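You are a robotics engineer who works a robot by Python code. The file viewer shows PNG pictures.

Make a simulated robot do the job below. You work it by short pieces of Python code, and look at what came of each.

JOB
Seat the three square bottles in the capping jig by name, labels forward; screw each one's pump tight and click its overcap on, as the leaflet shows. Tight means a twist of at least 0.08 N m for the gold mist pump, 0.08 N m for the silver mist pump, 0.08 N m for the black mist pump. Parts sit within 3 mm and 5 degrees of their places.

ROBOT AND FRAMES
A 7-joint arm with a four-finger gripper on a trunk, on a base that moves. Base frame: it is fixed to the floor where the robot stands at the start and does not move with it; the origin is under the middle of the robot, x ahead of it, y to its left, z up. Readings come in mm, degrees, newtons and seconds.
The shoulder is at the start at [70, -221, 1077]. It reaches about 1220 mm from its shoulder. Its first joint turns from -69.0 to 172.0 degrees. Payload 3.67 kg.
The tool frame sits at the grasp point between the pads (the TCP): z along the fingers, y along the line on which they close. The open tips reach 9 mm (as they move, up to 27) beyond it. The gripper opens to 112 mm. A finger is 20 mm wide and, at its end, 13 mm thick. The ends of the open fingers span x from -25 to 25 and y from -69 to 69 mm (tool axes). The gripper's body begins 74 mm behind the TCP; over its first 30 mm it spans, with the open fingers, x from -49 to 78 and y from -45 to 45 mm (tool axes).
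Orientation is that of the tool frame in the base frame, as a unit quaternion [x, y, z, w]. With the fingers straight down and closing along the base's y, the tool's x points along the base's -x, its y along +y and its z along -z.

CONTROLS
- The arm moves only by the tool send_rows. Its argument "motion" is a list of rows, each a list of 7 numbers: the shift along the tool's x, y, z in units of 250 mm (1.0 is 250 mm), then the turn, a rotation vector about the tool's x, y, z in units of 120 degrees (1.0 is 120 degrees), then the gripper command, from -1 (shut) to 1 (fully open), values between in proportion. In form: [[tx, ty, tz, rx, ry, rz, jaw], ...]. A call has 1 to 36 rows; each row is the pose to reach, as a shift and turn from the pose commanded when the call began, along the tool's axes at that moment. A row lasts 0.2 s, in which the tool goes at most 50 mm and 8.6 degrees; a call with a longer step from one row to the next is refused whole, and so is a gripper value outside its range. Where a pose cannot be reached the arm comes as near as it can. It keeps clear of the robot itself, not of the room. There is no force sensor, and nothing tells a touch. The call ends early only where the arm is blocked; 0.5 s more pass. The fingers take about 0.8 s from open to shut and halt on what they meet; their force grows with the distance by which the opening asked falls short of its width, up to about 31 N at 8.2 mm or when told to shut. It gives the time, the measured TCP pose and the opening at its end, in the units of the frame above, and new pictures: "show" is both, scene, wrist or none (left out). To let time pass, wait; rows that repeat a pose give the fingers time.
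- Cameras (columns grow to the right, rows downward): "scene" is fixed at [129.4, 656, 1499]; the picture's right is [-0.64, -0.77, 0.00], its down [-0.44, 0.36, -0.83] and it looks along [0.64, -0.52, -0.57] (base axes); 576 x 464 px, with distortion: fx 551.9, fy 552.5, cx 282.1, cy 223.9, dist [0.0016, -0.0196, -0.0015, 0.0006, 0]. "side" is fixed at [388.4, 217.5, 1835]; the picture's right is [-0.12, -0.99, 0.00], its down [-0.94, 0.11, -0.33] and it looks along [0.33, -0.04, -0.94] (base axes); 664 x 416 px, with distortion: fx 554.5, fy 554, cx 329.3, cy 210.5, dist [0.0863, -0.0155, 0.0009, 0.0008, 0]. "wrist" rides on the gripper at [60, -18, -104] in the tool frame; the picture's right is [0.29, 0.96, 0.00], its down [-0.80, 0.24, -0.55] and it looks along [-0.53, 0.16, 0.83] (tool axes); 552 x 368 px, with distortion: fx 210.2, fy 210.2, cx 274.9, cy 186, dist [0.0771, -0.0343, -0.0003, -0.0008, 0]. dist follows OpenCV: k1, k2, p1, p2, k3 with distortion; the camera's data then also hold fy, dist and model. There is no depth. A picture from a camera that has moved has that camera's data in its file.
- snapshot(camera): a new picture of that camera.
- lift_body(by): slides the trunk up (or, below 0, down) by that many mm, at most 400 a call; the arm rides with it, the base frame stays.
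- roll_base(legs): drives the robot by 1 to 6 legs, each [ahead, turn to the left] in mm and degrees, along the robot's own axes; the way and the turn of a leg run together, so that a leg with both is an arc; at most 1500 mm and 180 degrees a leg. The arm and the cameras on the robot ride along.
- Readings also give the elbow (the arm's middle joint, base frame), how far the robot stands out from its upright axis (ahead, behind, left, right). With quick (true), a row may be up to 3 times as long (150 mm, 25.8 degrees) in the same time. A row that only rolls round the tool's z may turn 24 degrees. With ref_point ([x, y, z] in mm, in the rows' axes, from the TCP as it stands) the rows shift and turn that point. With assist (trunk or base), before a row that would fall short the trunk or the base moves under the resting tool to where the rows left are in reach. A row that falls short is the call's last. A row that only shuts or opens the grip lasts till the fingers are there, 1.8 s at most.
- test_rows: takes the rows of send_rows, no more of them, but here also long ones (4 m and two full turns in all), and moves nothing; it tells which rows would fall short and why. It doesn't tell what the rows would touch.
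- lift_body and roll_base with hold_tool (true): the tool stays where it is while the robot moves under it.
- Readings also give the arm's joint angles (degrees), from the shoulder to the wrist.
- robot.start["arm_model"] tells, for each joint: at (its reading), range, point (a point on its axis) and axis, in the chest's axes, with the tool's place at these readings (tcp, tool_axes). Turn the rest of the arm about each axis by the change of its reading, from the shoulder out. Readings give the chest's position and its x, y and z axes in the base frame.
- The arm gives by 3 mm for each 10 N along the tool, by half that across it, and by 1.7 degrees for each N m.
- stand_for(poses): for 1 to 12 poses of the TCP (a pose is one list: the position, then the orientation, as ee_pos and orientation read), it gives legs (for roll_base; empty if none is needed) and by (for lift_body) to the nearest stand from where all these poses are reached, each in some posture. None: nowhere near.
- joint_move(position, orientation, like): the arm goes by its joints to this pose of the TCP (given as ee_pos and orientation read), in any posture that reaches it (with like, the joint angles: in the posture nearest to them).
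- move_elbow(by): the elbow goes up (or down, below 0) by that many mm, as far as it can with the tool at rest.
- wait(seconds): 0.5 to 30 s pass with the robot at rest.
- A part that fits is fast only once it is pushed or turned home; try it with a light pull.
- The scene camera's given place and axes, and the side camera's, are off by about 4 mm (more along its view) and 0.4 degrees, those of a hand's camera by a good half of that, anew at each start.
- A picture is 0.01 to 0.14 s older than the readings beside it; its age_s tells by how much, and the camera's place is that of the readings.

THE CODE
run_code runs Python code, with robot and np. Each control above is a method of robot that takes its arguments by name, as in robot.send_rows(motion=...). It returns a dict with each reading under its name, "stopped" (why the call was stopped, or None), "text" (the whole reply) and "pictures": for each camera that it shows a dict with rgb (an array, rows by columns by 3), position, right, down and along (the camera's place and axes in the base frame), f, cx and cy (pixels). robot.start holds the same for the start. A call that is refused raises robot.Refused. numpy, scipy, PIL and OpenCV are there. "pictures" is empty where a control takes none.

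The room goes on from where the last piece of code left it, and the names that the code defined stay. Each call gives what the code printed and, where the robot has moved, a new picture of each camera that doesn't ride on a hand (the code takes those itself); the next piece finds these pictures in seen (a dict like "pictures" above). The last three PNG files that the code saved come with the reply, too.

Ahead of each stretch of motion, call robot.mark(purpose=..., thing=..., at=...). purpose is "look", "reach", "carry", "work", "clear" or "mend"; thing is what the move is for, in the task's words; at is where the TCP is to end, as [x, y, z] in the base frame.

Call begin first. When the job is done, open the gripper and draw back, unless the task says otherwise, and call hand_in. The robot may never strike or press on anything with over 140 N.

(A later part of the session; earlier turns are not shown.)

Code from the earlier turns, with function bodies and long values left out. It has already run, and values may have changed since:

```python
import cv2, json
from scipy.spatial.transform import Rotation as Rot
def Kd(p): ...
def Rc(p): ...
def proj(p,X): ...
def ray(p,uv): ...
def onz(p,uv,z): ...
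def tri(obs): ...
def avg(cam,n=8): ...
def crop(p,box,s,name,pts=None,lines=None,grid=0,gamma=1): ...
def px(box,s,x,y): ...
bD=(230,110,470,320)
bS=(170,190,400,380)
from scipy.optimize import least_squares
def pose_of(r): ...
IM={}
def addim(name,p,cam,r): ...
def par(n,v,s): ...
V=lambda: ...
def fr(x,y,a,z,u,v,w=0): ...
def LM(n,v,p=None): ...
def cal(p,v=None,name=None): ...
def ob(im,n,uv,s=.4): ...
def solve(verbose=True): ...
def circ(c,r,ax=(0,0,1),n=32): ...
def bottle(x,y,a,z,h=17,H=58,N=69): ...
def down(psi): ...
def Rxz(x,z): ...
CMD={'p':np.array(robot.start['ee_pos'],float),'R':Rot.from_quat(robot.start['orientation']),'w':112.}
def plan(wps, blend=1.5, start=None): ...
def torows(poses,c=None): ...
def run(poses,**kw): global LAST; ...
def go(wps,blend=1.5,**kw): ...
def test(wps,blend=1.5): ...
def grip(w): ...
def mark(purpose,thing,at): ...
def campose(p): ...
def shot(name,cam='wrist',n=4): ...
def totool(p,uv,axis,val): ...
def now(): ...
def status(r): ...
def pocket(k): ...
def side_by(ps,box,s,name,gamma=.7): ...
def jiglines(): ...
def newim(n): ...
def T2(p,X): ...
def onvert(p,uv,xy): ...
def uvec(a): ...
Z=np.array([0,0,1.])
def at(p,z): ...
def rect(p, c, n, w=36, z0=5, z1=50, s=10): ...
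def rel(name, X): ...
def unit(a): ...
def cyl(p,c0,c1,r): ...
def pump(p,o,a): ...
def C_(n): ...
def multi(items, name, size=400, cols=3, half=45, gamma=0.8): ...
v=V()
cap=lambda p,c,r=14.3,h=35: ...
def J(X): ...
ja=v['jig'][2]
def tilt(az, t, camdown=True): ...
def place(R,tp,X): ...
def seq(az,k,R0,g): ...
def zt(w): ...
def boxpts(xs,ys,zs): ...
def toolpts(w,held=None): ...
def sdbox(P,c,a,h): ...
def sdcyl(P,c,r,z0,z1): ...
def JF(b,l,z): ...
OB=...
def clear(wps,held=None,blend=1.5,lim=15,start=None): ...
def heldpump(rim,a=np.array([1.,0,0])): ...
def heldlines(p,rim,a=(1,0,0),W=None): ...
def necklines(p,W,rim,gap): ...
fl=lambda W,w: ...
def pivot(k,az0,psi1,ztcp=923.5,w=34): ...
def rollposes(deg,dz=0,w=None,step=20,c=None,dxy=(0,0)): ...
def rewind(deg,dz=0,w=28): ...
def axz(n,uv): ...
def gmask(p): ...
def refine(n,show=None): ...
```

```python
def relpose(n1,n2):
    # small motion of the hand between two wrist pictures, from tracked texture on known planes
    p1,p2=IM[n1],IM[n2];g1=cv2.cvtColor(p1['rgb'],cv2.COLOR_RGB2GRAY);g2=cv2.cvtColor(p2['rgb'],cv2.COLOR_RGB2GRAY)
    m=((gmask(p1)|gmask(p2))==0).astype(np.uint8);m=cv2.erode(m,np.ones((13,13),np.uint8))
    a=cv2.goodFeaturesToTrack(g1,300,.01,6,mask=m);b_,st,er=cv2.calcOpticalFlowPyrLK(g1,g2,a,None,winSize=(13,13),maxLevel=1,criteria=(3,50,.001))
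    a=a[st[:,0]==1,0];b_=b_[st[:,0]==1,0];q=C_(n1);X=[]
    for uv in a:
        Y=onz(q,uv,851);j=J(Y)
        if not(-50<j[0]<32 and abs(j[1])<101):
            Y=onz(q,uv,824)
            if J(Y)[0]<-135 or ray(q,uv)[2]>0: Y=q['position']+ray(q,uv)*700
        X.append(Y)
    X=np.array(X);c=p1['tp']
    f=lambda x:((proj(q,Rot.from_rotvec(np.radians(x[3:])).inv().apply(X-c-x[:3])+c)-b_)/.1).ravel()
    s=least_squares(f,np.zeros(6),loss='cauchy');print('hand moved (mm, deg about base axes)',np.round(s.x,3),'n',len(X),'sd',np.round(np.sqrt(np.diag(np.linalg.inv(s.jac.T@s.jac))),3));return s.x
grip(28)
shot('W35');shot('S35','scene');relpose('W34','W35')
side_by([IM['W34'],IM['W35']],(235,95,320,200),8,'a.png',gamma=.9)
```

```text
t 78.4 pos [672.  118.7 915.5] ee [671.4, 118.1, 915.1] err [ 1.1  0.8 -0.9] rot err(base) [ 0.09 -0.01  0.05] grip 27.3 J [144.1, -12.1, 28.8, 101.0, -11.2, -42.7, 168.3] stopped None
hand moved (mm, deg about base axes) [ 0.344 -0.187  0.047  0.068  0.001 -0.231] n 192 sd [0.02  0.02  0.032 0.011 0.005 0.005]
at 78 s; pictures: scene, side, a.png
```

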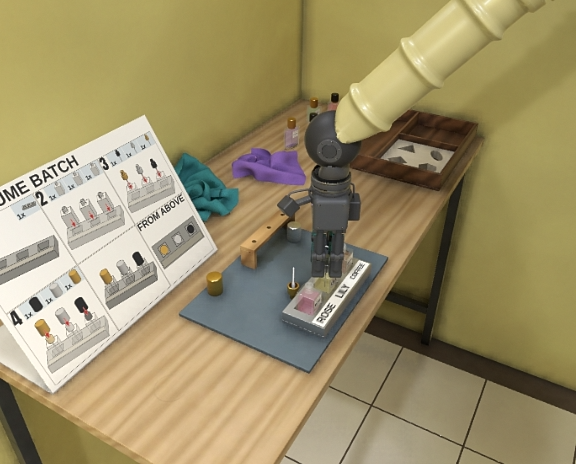

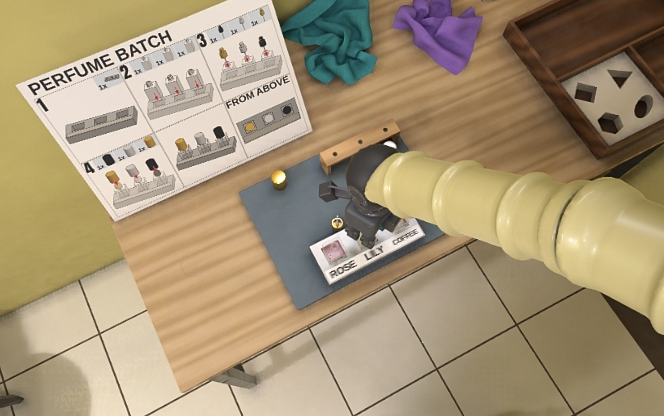

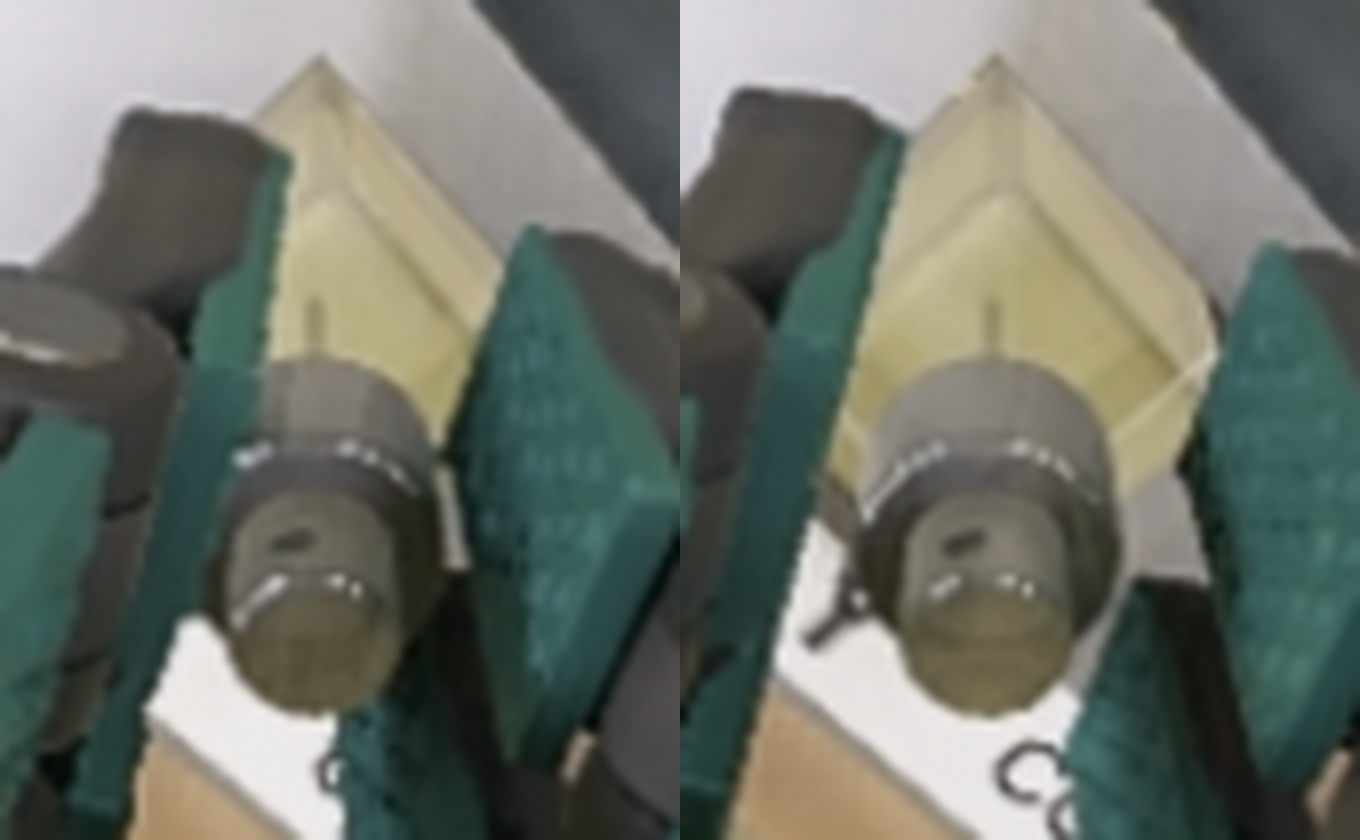

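```python
relpose('W30','W31');relpose('W26','W27');relpose('W16','W17');relpose('W22','W23')
side_by([IM['S15'],IM['S35']],(275,245,380,345),7,'a.png',gamma=1)
def jigcheck(n):
    a=IM['S15']['rgb'].astype(float).mean(2).astype(np.float32);b_=IM[n]['rgb'].astype(float).mean(2).astype(np.float32)
    P=np.float32([[323,317],[319,333],[284,321],[337,296],[356,275],[366,264]]).reshape(-1,1,2)
    Q,st,er=cv2.calcOpticalFlowPyrLK(a.astype(np.uint8),b_.astype(np.uint8),P,None,winSize=(11,11),maxLevel=1);print('jig shift px',np.round((Q-P)[:,0],2).tolist())
jigcheck('S35')
```

```text
hand moved (mm, deg about base axes) [ 0.038  0.172  0.008  0.004 -0.03  -0.037] n 300 sd [0.015 0.02  0.024 0.006 0.003 0.003]
hand moved (mm, deg about base axes) [ 0.215 -0.205 -0.403  0.117 -0.207  0.15 ] n 214 sd [0.021 0.029 0.039 0.013 0.008 0.006]
hand moved (mm, deg about base axes) [ 0.586 -0.047 -0.002 -0.057  0.088  0.024] n 97 sd [0.052 0.018 0.042 0.018 0.008 0.009]
hand moved (mm, deg about base axes) [-1.031 -0.844 -0.551  0.083 -0.029  0.026] n 94 sd [0.044 0.036 0.053 0.011 0.019 0.011]
jig shift px [[0.019999999552965164, 0.009999999776482582], [-0.029999999329447746, -0.0], [0.7099999785423279, 0.23000000417232513], [-0.09000000357627869, 0.11999999731779099], [-0.05000000074505806, 0.029999999329447746], [0.029999999329447746, 0.029999999329447746]]
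at 78 s; pictures: a.png
```

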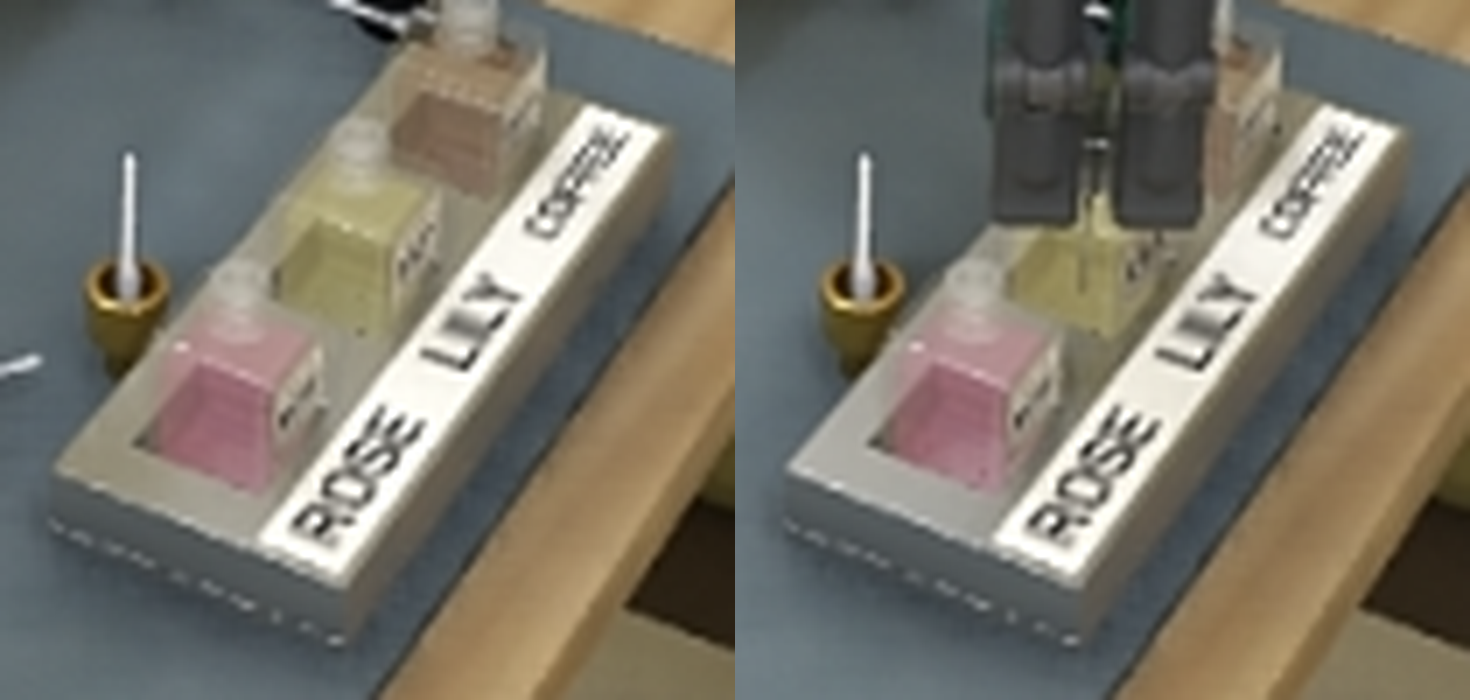

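```python
run(rollposes(-45,.3,w=28,step=23))
grip(12.8)
shot('W36')
run(rollposes(24,0,step=10))
shot('W37');shot('S37','scene');jigcheck('S37')
side_by([IM['W36'],IM['W37']],(235,95,320,200),8,'a.png',gamma=.9)
```

```text
t 79.6 pos [670.4 119.1 917.8] ee [670.5, 117.5, 916.9] err [-0.5  1.1  1.1] rot err(base) [-0.07  0.1  -0.06] grip 27.3 J [139.3, -4.6, 36.3, 101.1, -28.1, -46.0, 136.8] stopped None
t 80.3 pos [670.8 118.9 917.4] ee [670.9, 117.4, 916.6] err [-0.1  1.   0.7] rot err(base) [-0.05  0.1   0.08] grip 17.6 J [139.3, -4.6, 36.3, 101.0, -28.1, -45.9, 136.6] stopped None
t 81.6 pos [671.3 118.4 916.4] ee [670.9, 117.5, 916.4] err [ 0.4  0.5 -0.3] rot err(base) [0.04 0.01 0.13] grip 18.1 J [142.0, -8.4, 32.3, 101.1, -19.6, -43.9, 153.9] stopped None
jig shift px [[0.019999999552965164, 0.0], [-0.019999999552965164, 0.009999999776482582], [0.7200000286102295, 0.23000000417232513], [-0.10000000149011612, 0.11999999731779099], [-0.0, 0.029999999329447746], [0.029999999329447746, 0.019999999552965164]]
at 82 s; pictures: scene, side, a.png
```

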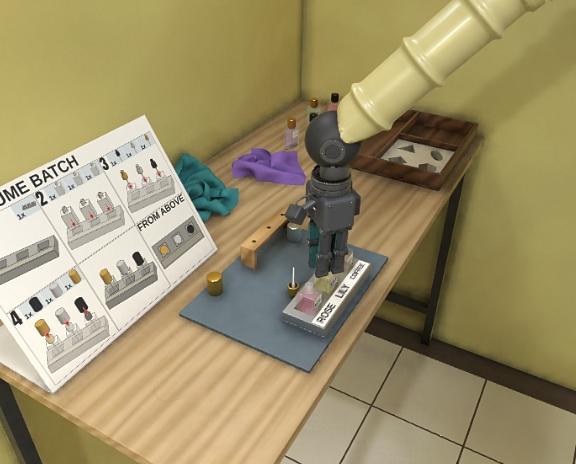

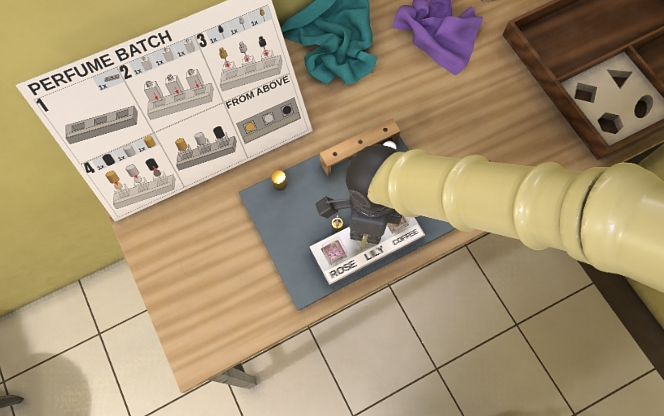

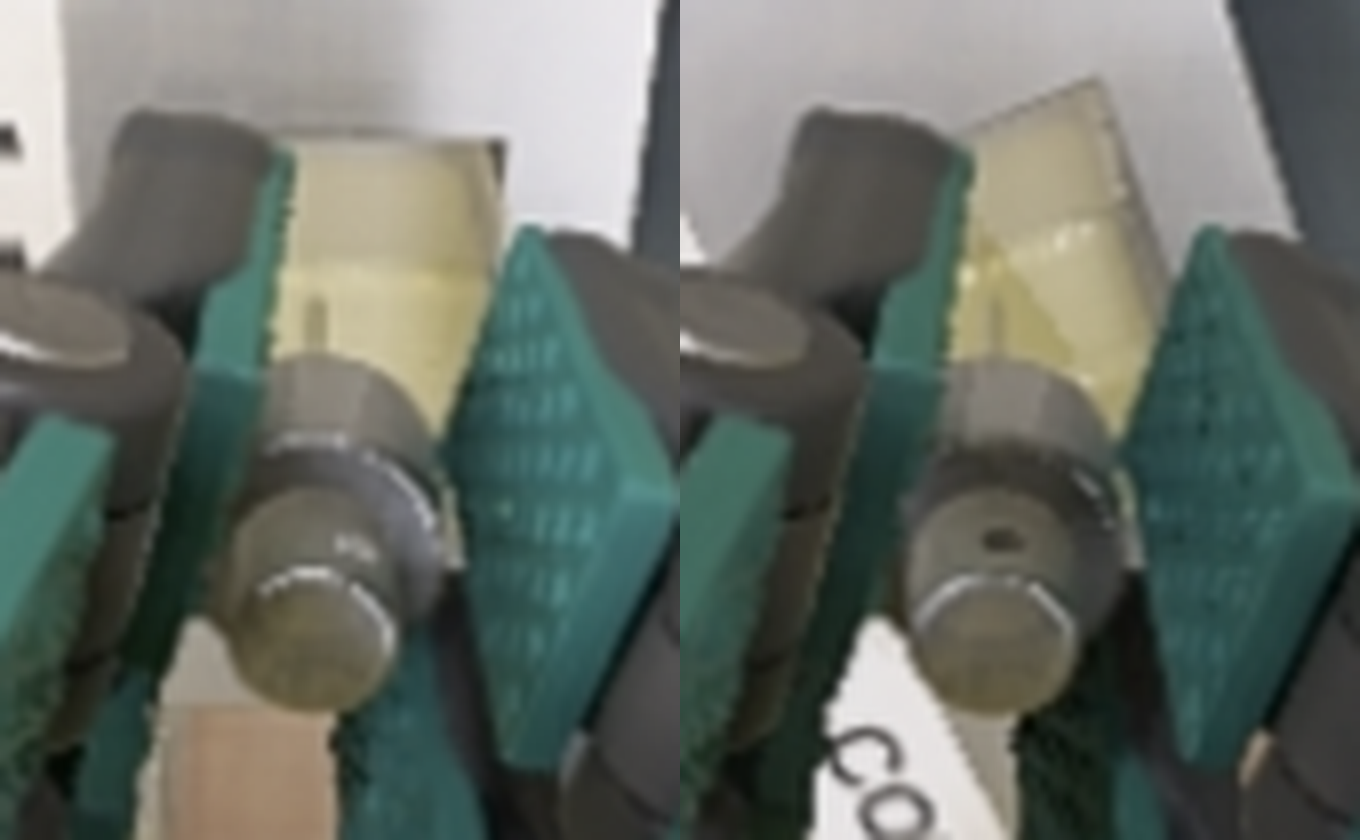

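```python
mark('clear','silver mist pump',at(CMD['p'],960))
grip(30)
shot('W38');relpose('W37','W38')
ZM=825.8
# gold pump from recent views
gc,r_=tri([(C_('W25'),px((0,0),2,581,101)),(C_('W7'),px((0,0),2,811,338)),(C_('D0'),px(bD,5,537,565)),(C_('S0'),px(bS,5,615,478))]);print(gc,r_,v['P_gcol'])
# table edge
W=C_('W13');print('table edge',[J(onz(W,px((0,0),2,*uv),821.8)) for uv in((627,3),(770,62),(1015,160))])
gp=at(v['P_gcol'],853.8);th=22
Rg=tilt(ja+180,th,False);gG=place(Rg,[25,0,27],at(gp,827.6+50*np.sin(np.radians(th)))+10.5*uvec(ja+180))
rimG=Rg.inv().apply(gp-gG);aG=Rg.inv().apply(Z);print(gG,rimG,aG)
OB['table']=lambda P:np.minimum(sdbox(P,JF(260,0,821.8-20),ja,[350,600,20]),sdbox(P,JF(71,0,ZM-2),ja,[130,170,2]))
OB['silverp']=lambda P:np.minimum(sdcyl(P,pocket('L'),10.5,886,906),sdcyl(P,pocket('L'),6.2,886,918.5))
pre=gG-Rg.apply([0,0,45])
wpA=[(at(CMD['p'],955),down(85),34,20),(at(pre,955)+[0,0,0],down(170),34),(pre,Rg,34),(gG,Rg,34,12)]
clear(wpA)
def layseq(az,b,l):
    Rl=tilt(az,90-th);pl=place(Rl,rimG,JF(b,l,ZM+10.5+1.5))
    return Rl,pl,[(gG-Rg.apply([0,0,30]),Rg,20,15),(gG+[20,25,75],tilt(ja+180,8,False),20),(pl+[10,-5,70],tilt(az,45),20),(pl+[0,0,18],Rl,20),(pl,Rl,20,8)]
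for az in(0,10,20):
    Rl,pl,wpB=layseq(az,0,148);print(az,np.round(Rl.apply(aG),2));test(wpA+wpB)
st={'p':gG,'R':Rg,'w':20}
g_=OB.pop('goldp');Rl,pl,wpB=layseq(15,0,148);clear(wpB,heldpump(rimG,aG),start=st);OB['goldp']=g_
```

```text
t 82.1 pos [671.4 118.3 916.2] ee [671.2, 119.1, 917.2] err [ 0.6  0.4 -0.5] rot err(base) [0.08 0.03 0.01] grip 30.5 J [142.0, -8.4, 32.3, 101.0, -19.6, -43.9, 154.0] stopped None
hand moved (mm, deg about base axes) [ 0.26  -0.18  -0.062  0.061  0.029 -0.196] n 300 sd [0.019 0.019 0.033 0.009 0.005 0.005]
[702.68870283 165.92489366 853.67709475] [array([-0.4, -0.5]), array([-0.9,  0.5]), array([0., 0.]), array([ 0.3, -0.1])] [702.69881782 166.35130961 853.81683176]
table edge [array([-87.6,  68.3, 821.8]), array([-87.6, 126.6, 821.8]), array([-88.2, 244. , 821.8])]
[724.01907063 174.41431704 861.99912891] [1.80627573e+01 3.25933123e-14 1.61408730e+01] [ 3.74606593e-01 -1.38777878e-17 -9.27183855e-01]
23 rows; near: {('finger', 'botL'): (8.5, 1), ('finger', 'botC'): (14.8, 1), ('finger', 'silverp'): (5.5, 1), ('finger', 'goldp'): (6.0, 22), ('finger', 'table'): (1.8, 23), ('finger', 'jig'): (5.3, 23)}
0 [-1. -0. -0.]
38 rows
every row is in reach
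10 [-0.98 -0.17 -0.  ]
38 rows
every row is in reach
20 [-0.94 -0.34  0.  ]
38 rows
every row is in reach
17 rows; near: {('finger', 'table'): (1.6, 17), ('finger', 'jig'): (7.3, 1), ('held', 'table'): (1.0, 17), ('held', 'jig'): (6.7, 1), ('finger', 'botR'): (13.7, 9)}
at 82 s; pictures: scene, side
```

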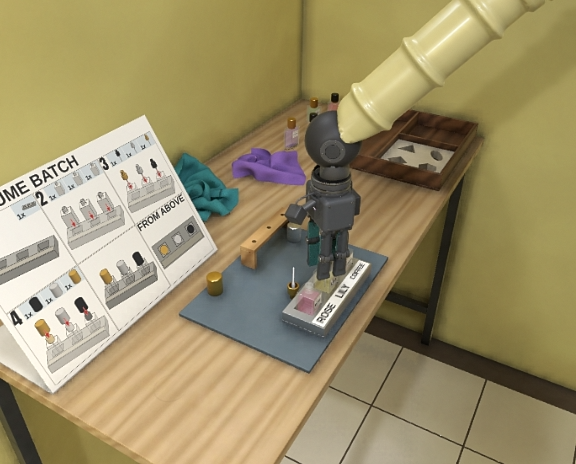

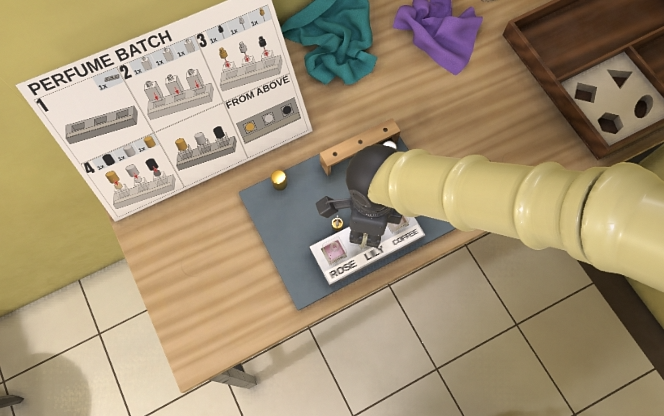

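```python
mark('work','silver mist pump',CMD['p'])
grip(9)
shot('W39')
run(rollposes(14,0,step=7))
shot('W40');shot('S40','scene');jigcheck('S40')
mark('clear','silver mist pump',at(CMD['p'],960))
grip(32)
shot('W41');relpose('W38','W39');relpose('W40','W41')
side_by([IM['W39'],IM['W40'],IM['W41']],(245,105,310,200),7,'a.png',gamma=.9)
```

```text
t 82.7 pos [671.4 118.3 916.2] ee [671.2, 119.2, 917.2] err [ 0.6  0.4 -0.5] rot err(base) [0.08 0.04 0.03] grip 17.6 J [141.9, -8.4, 32.3, 101.0, -19.5, -43.9, 154.0] stopped None
t 83.6 pos [671.3 118.9 915. ] ee [671.0, 119.2, 917.1] err [ 0.4  1.  -1.7] rot err(base) [0.18 0.01 0.8 ] grip 17.6 J [143.5, -10.8, 29.9, 101.1, -13.8, -42.9, 162.7] stopped None
jig shift px [[0.009999999776482582, 0.009999999776482582], [-0.05999999865889549, -0.019999999552965164], [0.6899999976158142, 0.20999999344348907], [-0.09000000357627869, 0.10999999940395355], [-0.019999999552965164, 0.029999999329447746], [0.029999999329447746, 0.019999999552965164]]
t 84.3 pos [670.8 120.  914.7] ee [670.8, 119.3, 916.8] err [-0.   2.1 -2. ] rot err(base) [ 0.14 -0.06  0.12] grip 32.1 J [143.7, -11.2, 29.7, 101.2, -13.5, -42.7, 163.2] stopped None
hand moved (mm, deg about base axes) [-0.019  0.071  0.011  0.013  0.011  0.028] n 300 sd [0.014 0.012 0.022 0.006 0.003 0.003]
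hand moved (mm, deg about base axes) [-0.162  0.116 -0.279 -0.101 -0.206 -0.747] n 194 sd [0.022 0.02  0.035 0.015 0.005 0.008]
at 84 s; pictures: scene, side, a.png
```

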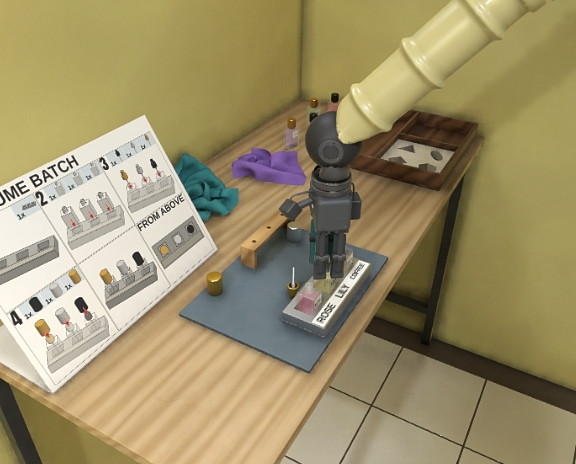

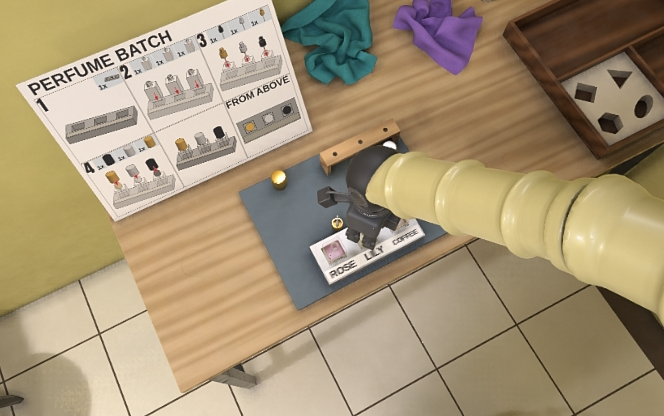

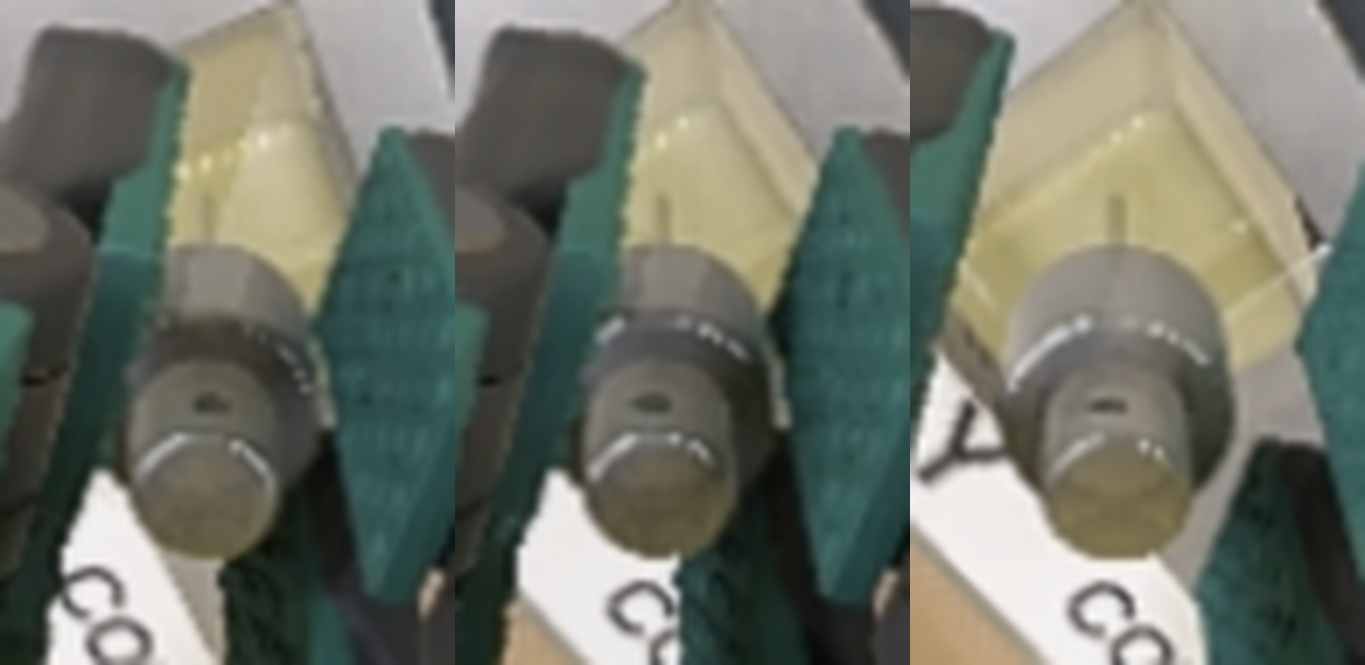

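```python
pre=gG-Rg.apply([0,0,50]);near=gG-Rg.apply([0,0,16])
wpA=[(at(CMD['p'],957),down(70),33,20),(at(pre,957)+[-8,-5,0],down(165),33),(pre,Rg,33),(near,Rg,33,14)]
clear(wpA)
mark('reach','gold mist pump',gG)
go(wpA)
shot('W42');W=C_('W42')
crop(W,(0,0,552,368),2,'a.png',lines=jiglines())
crop(W,(225,80,355,210),8,'b.png',lines=pump(W,gp,Z))
shot('S42','scene');crop(IM['S42'],(255,235,365,335),9,'c.png')
```

```text
23 rows; near: {('finger', 'botR'): (14.5, 1), ('finger', 'botL'): (9.2, 1), ('finger', 'botC'): (14.1, 1), ('finger', 'silverp'): (6.2, 1), ('finger', 'goldp'): (6.6, 23)}
t 89.2 pos [730.1 177.2 876.3] ee [730.7, 176.7, 876.7] err [ 0.5  0.7 -0.5] rot err(base) [-0.04 -0.38 -0.06] grip 32.1 J [111.7, -2.0, 56.8, 72.2, -42.8, -84.6, 36.8] stopped None
at 89 s; pictures: scene, side, a.png, b.png, c.png
```

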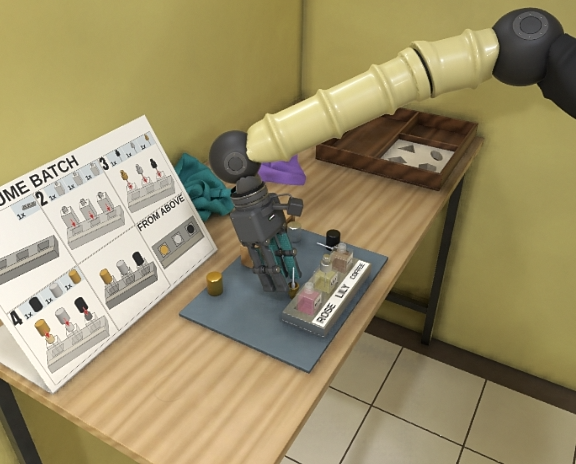

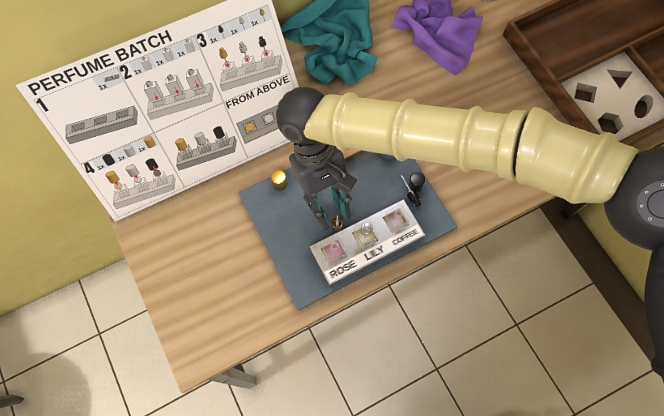

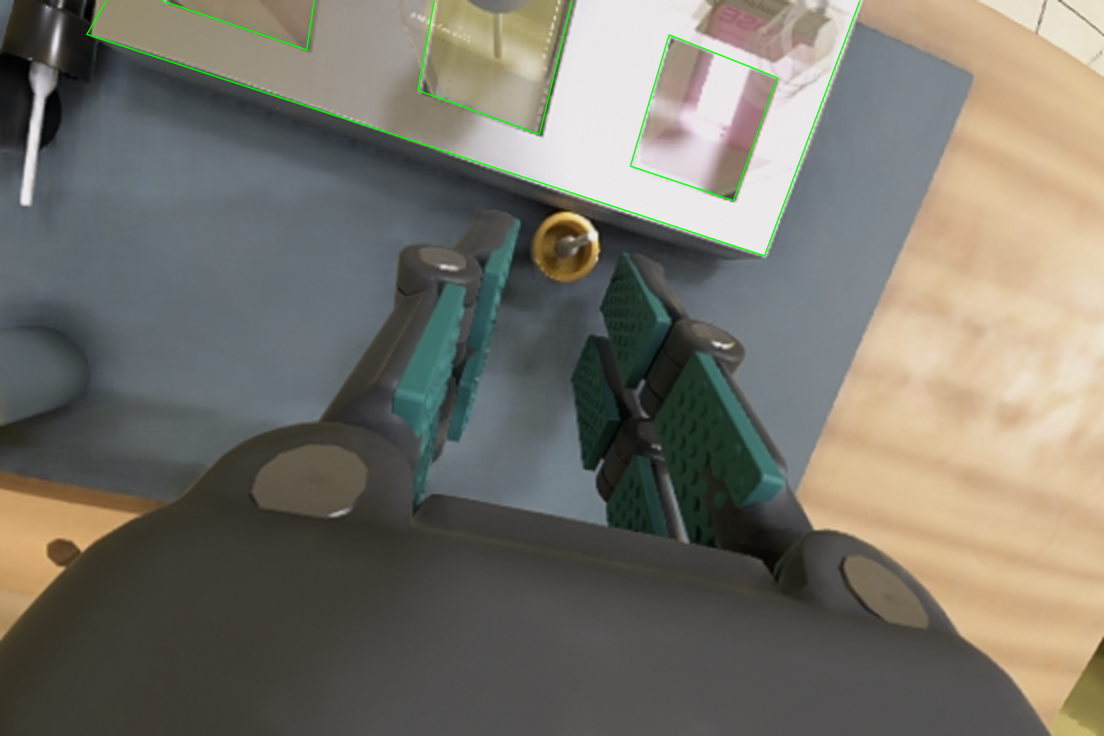

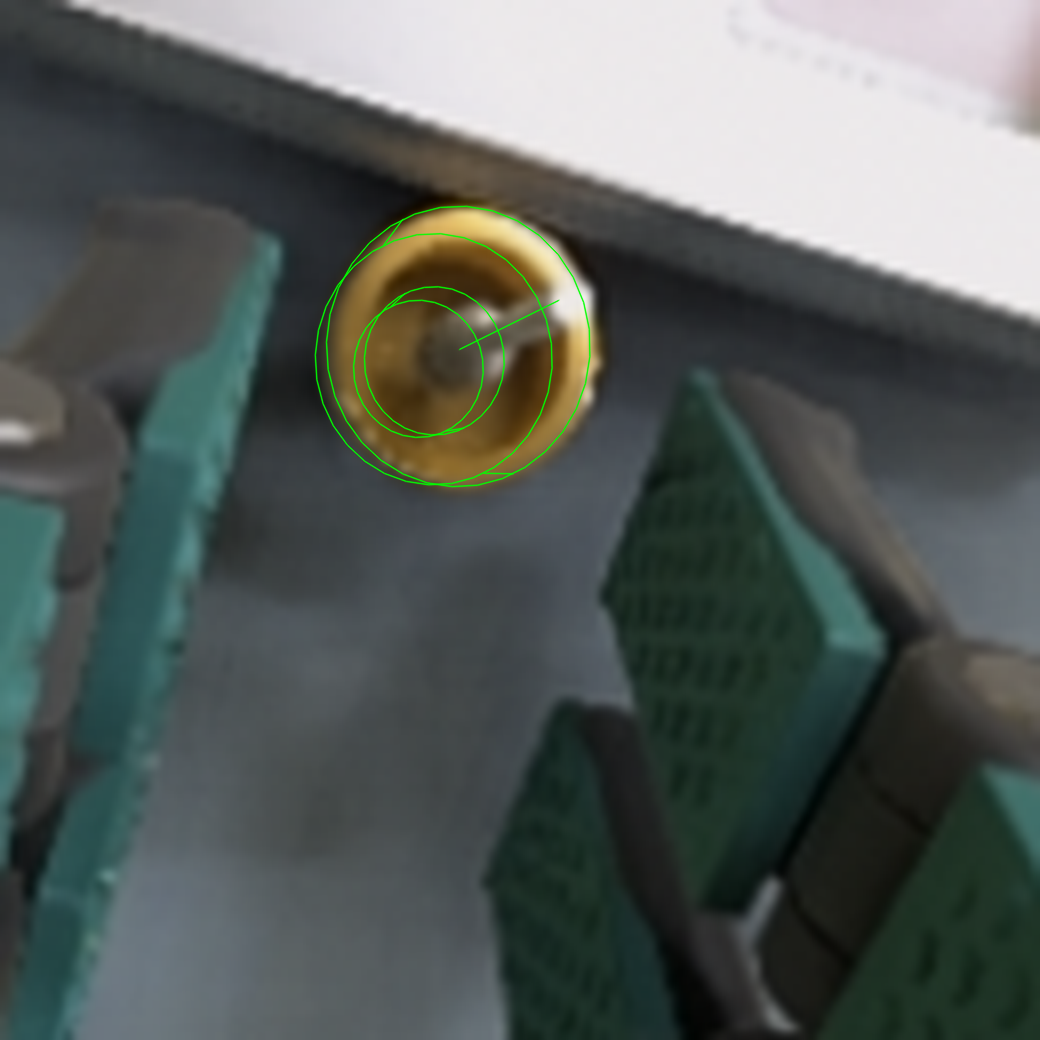

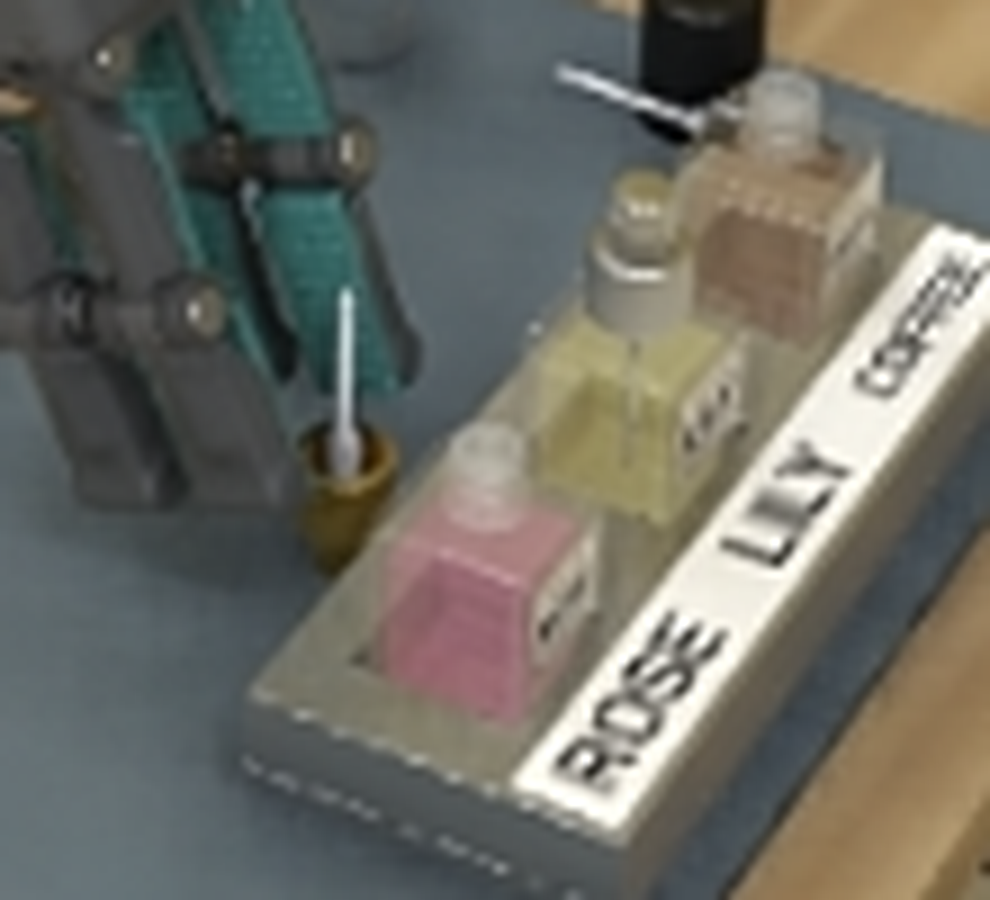

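```python
rim=T2(W,onz(W,px((225,80),8,466,347),853.8));print(rim,rimG+[0,0,16])
d=rim-rimG;print(d)
g=CMD['p']+CMD['R'].apply([d[0]*.7,d[1],0]);g=g+CMD['R'].apply([0,0,1])*(g[2]-gG[2]-.3)/np.cos(np.radians(th))
go([(g,None,28,7)])
grip(12)
shot('W43');W=C_('W43')
crop(W,(225,80,355,210),8,'b.png',lines=heldlines(W,rimG,aG))
```

```text
[1.93977284e+01 8.62522987e-03 3.19588399e+01] [1.80627573e+01 3.25933123e-14 3.21408730e+01]
[1.33497107e+00 8.62522987e-03 1.58179668e+01]
t 90.1 pos [722.8 174.2 862.3] ee [723.3, 174.4, 862.4] err [-0.3  0.1  0. ] rot err(base) [ 0.11 -0.46 -0.  ] grip 28.5 J [111.4, -1.7, 56.1, 73.8, -43.0, -82.9, 37.3] stopped None
t 90.9 pos [722.6 173.9 862. ] ee [723.2, 174.2, 862.5] err [-0.6 -0.2 -0.3] rot err(base) [ 0.08 -0.08 -0.14] grip 20.6 J [111.3, -1.7, 56.1, 73.6, -42.8, -83.1, 37.2] stopped None
at 91 s; pictures: scene, side, b.png
```

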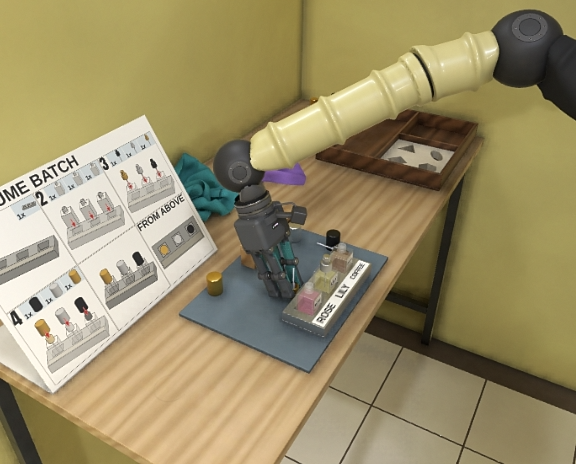

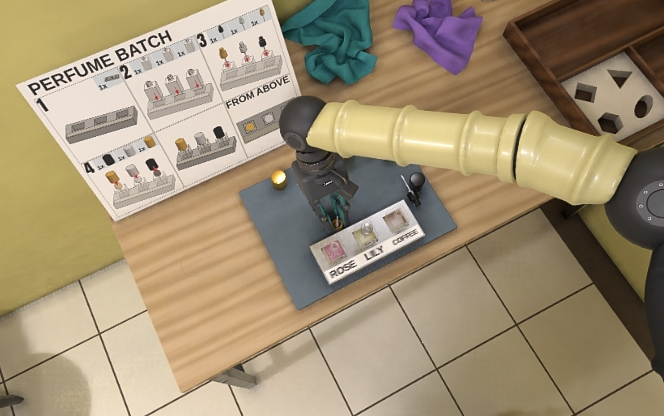

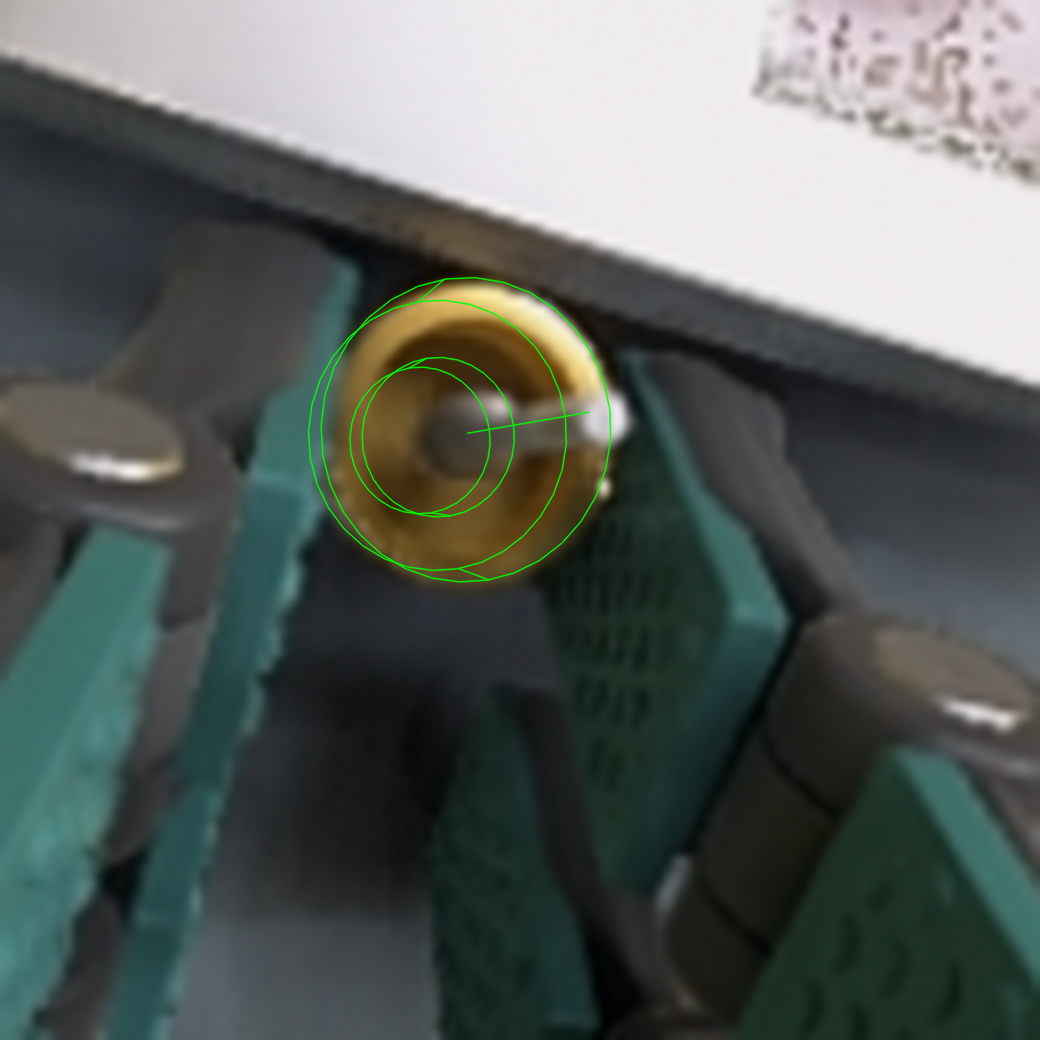

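```python
OB.pop('goldp');az=15
Rl=tilt(az,90-th);pl=place(Rl,rimG,JF(0,148,ZM+10.5+1.3));g=CMD['p']
wpB=[(g-Rg.apply([0,0,32]),Rg,None,16),(g+[16,35,78],tilt(ja+180,6,False),None),(pl+[14,-2,72],tilt(az,42),None),(pl+[0,0,20],Rl,None),(pl,Rl,None,7)]
clear(wpB,heldpump(rimG,aG),lim=25);test(wpB)
mark('carry','gold mist pump',pl)
go(wpB)
shot('W44');shot('S44','scene');shot('D44','side');W=C_('W44')
crop(W,(0,0,552,368),2,'a.png',lines=jiglines()+heldlines(W,rimG,aG))
crop(C_('S44'),(235,270,415,400),6,'b.png',lines=heldlines(C_('S44'),rimG,aG,W))
```

```text
18 rows; near: {('finger', 'table'): (1.6, 18), ('finger', 'jig'): (6.7, 1), ('finger', 'botR'): (20.0, 1), ('finger', 'botL'): (20.0, 1), ('held', 'table'): (0.8, 18), ('held', 'jig'): (5.8, 1), ('held', 'botR'): (23.2, 1), ('held', 'botL'): (24.0, 1), ('prox', 'jig'): (24.0, 18)}
18 rows
every row is in reach
t 94.9 pos [610.9 254.9 861.4] ee [611.3, 255.2, 861.0] err [0.2 0.3 1. ] rot err(base) [ 0.1  -0.29  0.17] grip 20.6 J [122.3, -13.1, 50.8, 120.6, -146.3, -78.6, 143.6] stopped None
at 95 s; pictures: scene, side, a.png, b.png
```

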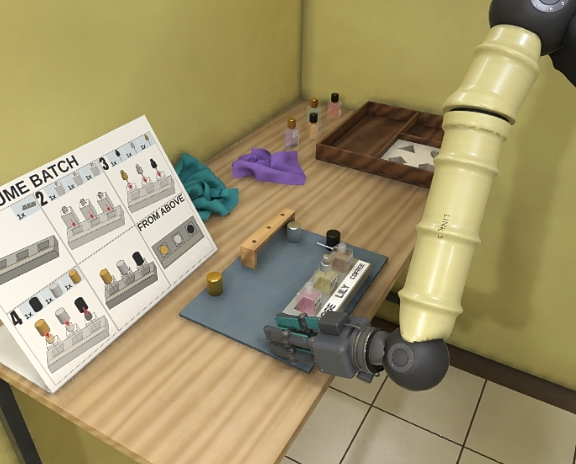

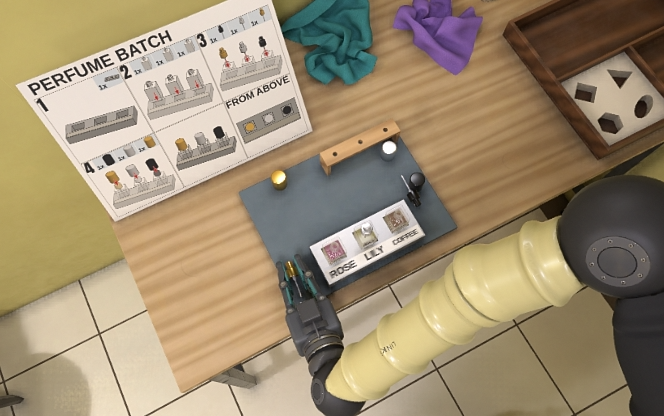

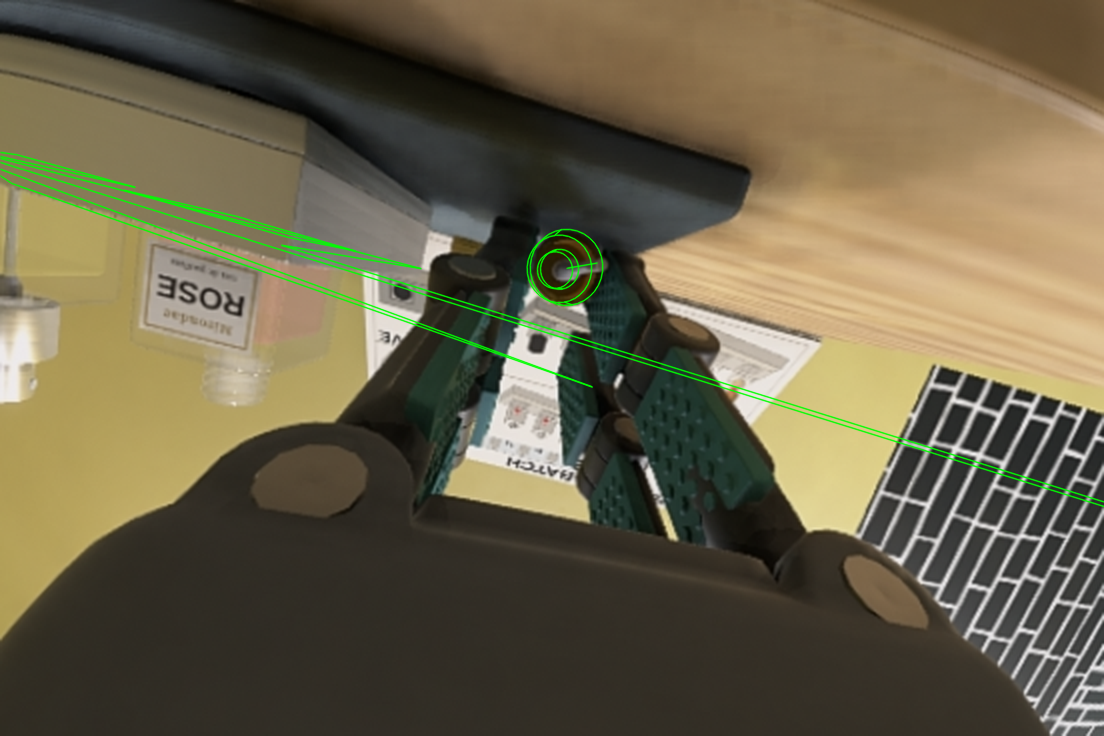

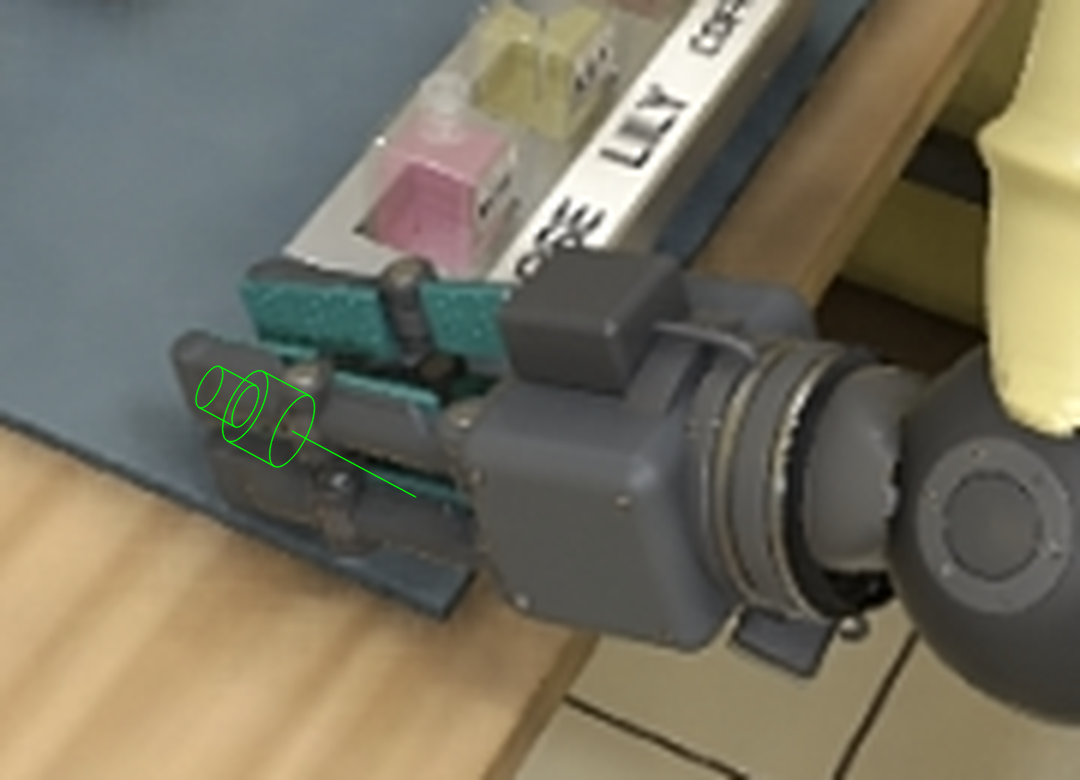

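```python
grip(28)
shot('W45');shot('D45','side');W=C_('W45')
crop(W,(225,80,355,210),7,'a.png',lines=heldlines(W,rimG,aG),gamma=.6)
crop(C_('D45'),(270,245,320,300),15,'b.png',lines=heldlines(C_('D45'),rimG,aG,W))
```

```text
t 95.5 pos [609.9 256.1 859.8] ee [610.9, 255.6, 861.0] err [-0.8  1.6 -0.6] rot err(base) [ 0.2  -0.38  0.27] grip 29.3 J [122.3, -13.2, 50.7, 120.6, -146.5, -78.7, 143.7] stopped None
at 96 s; pictures: scene, side, a.png, b.png
```

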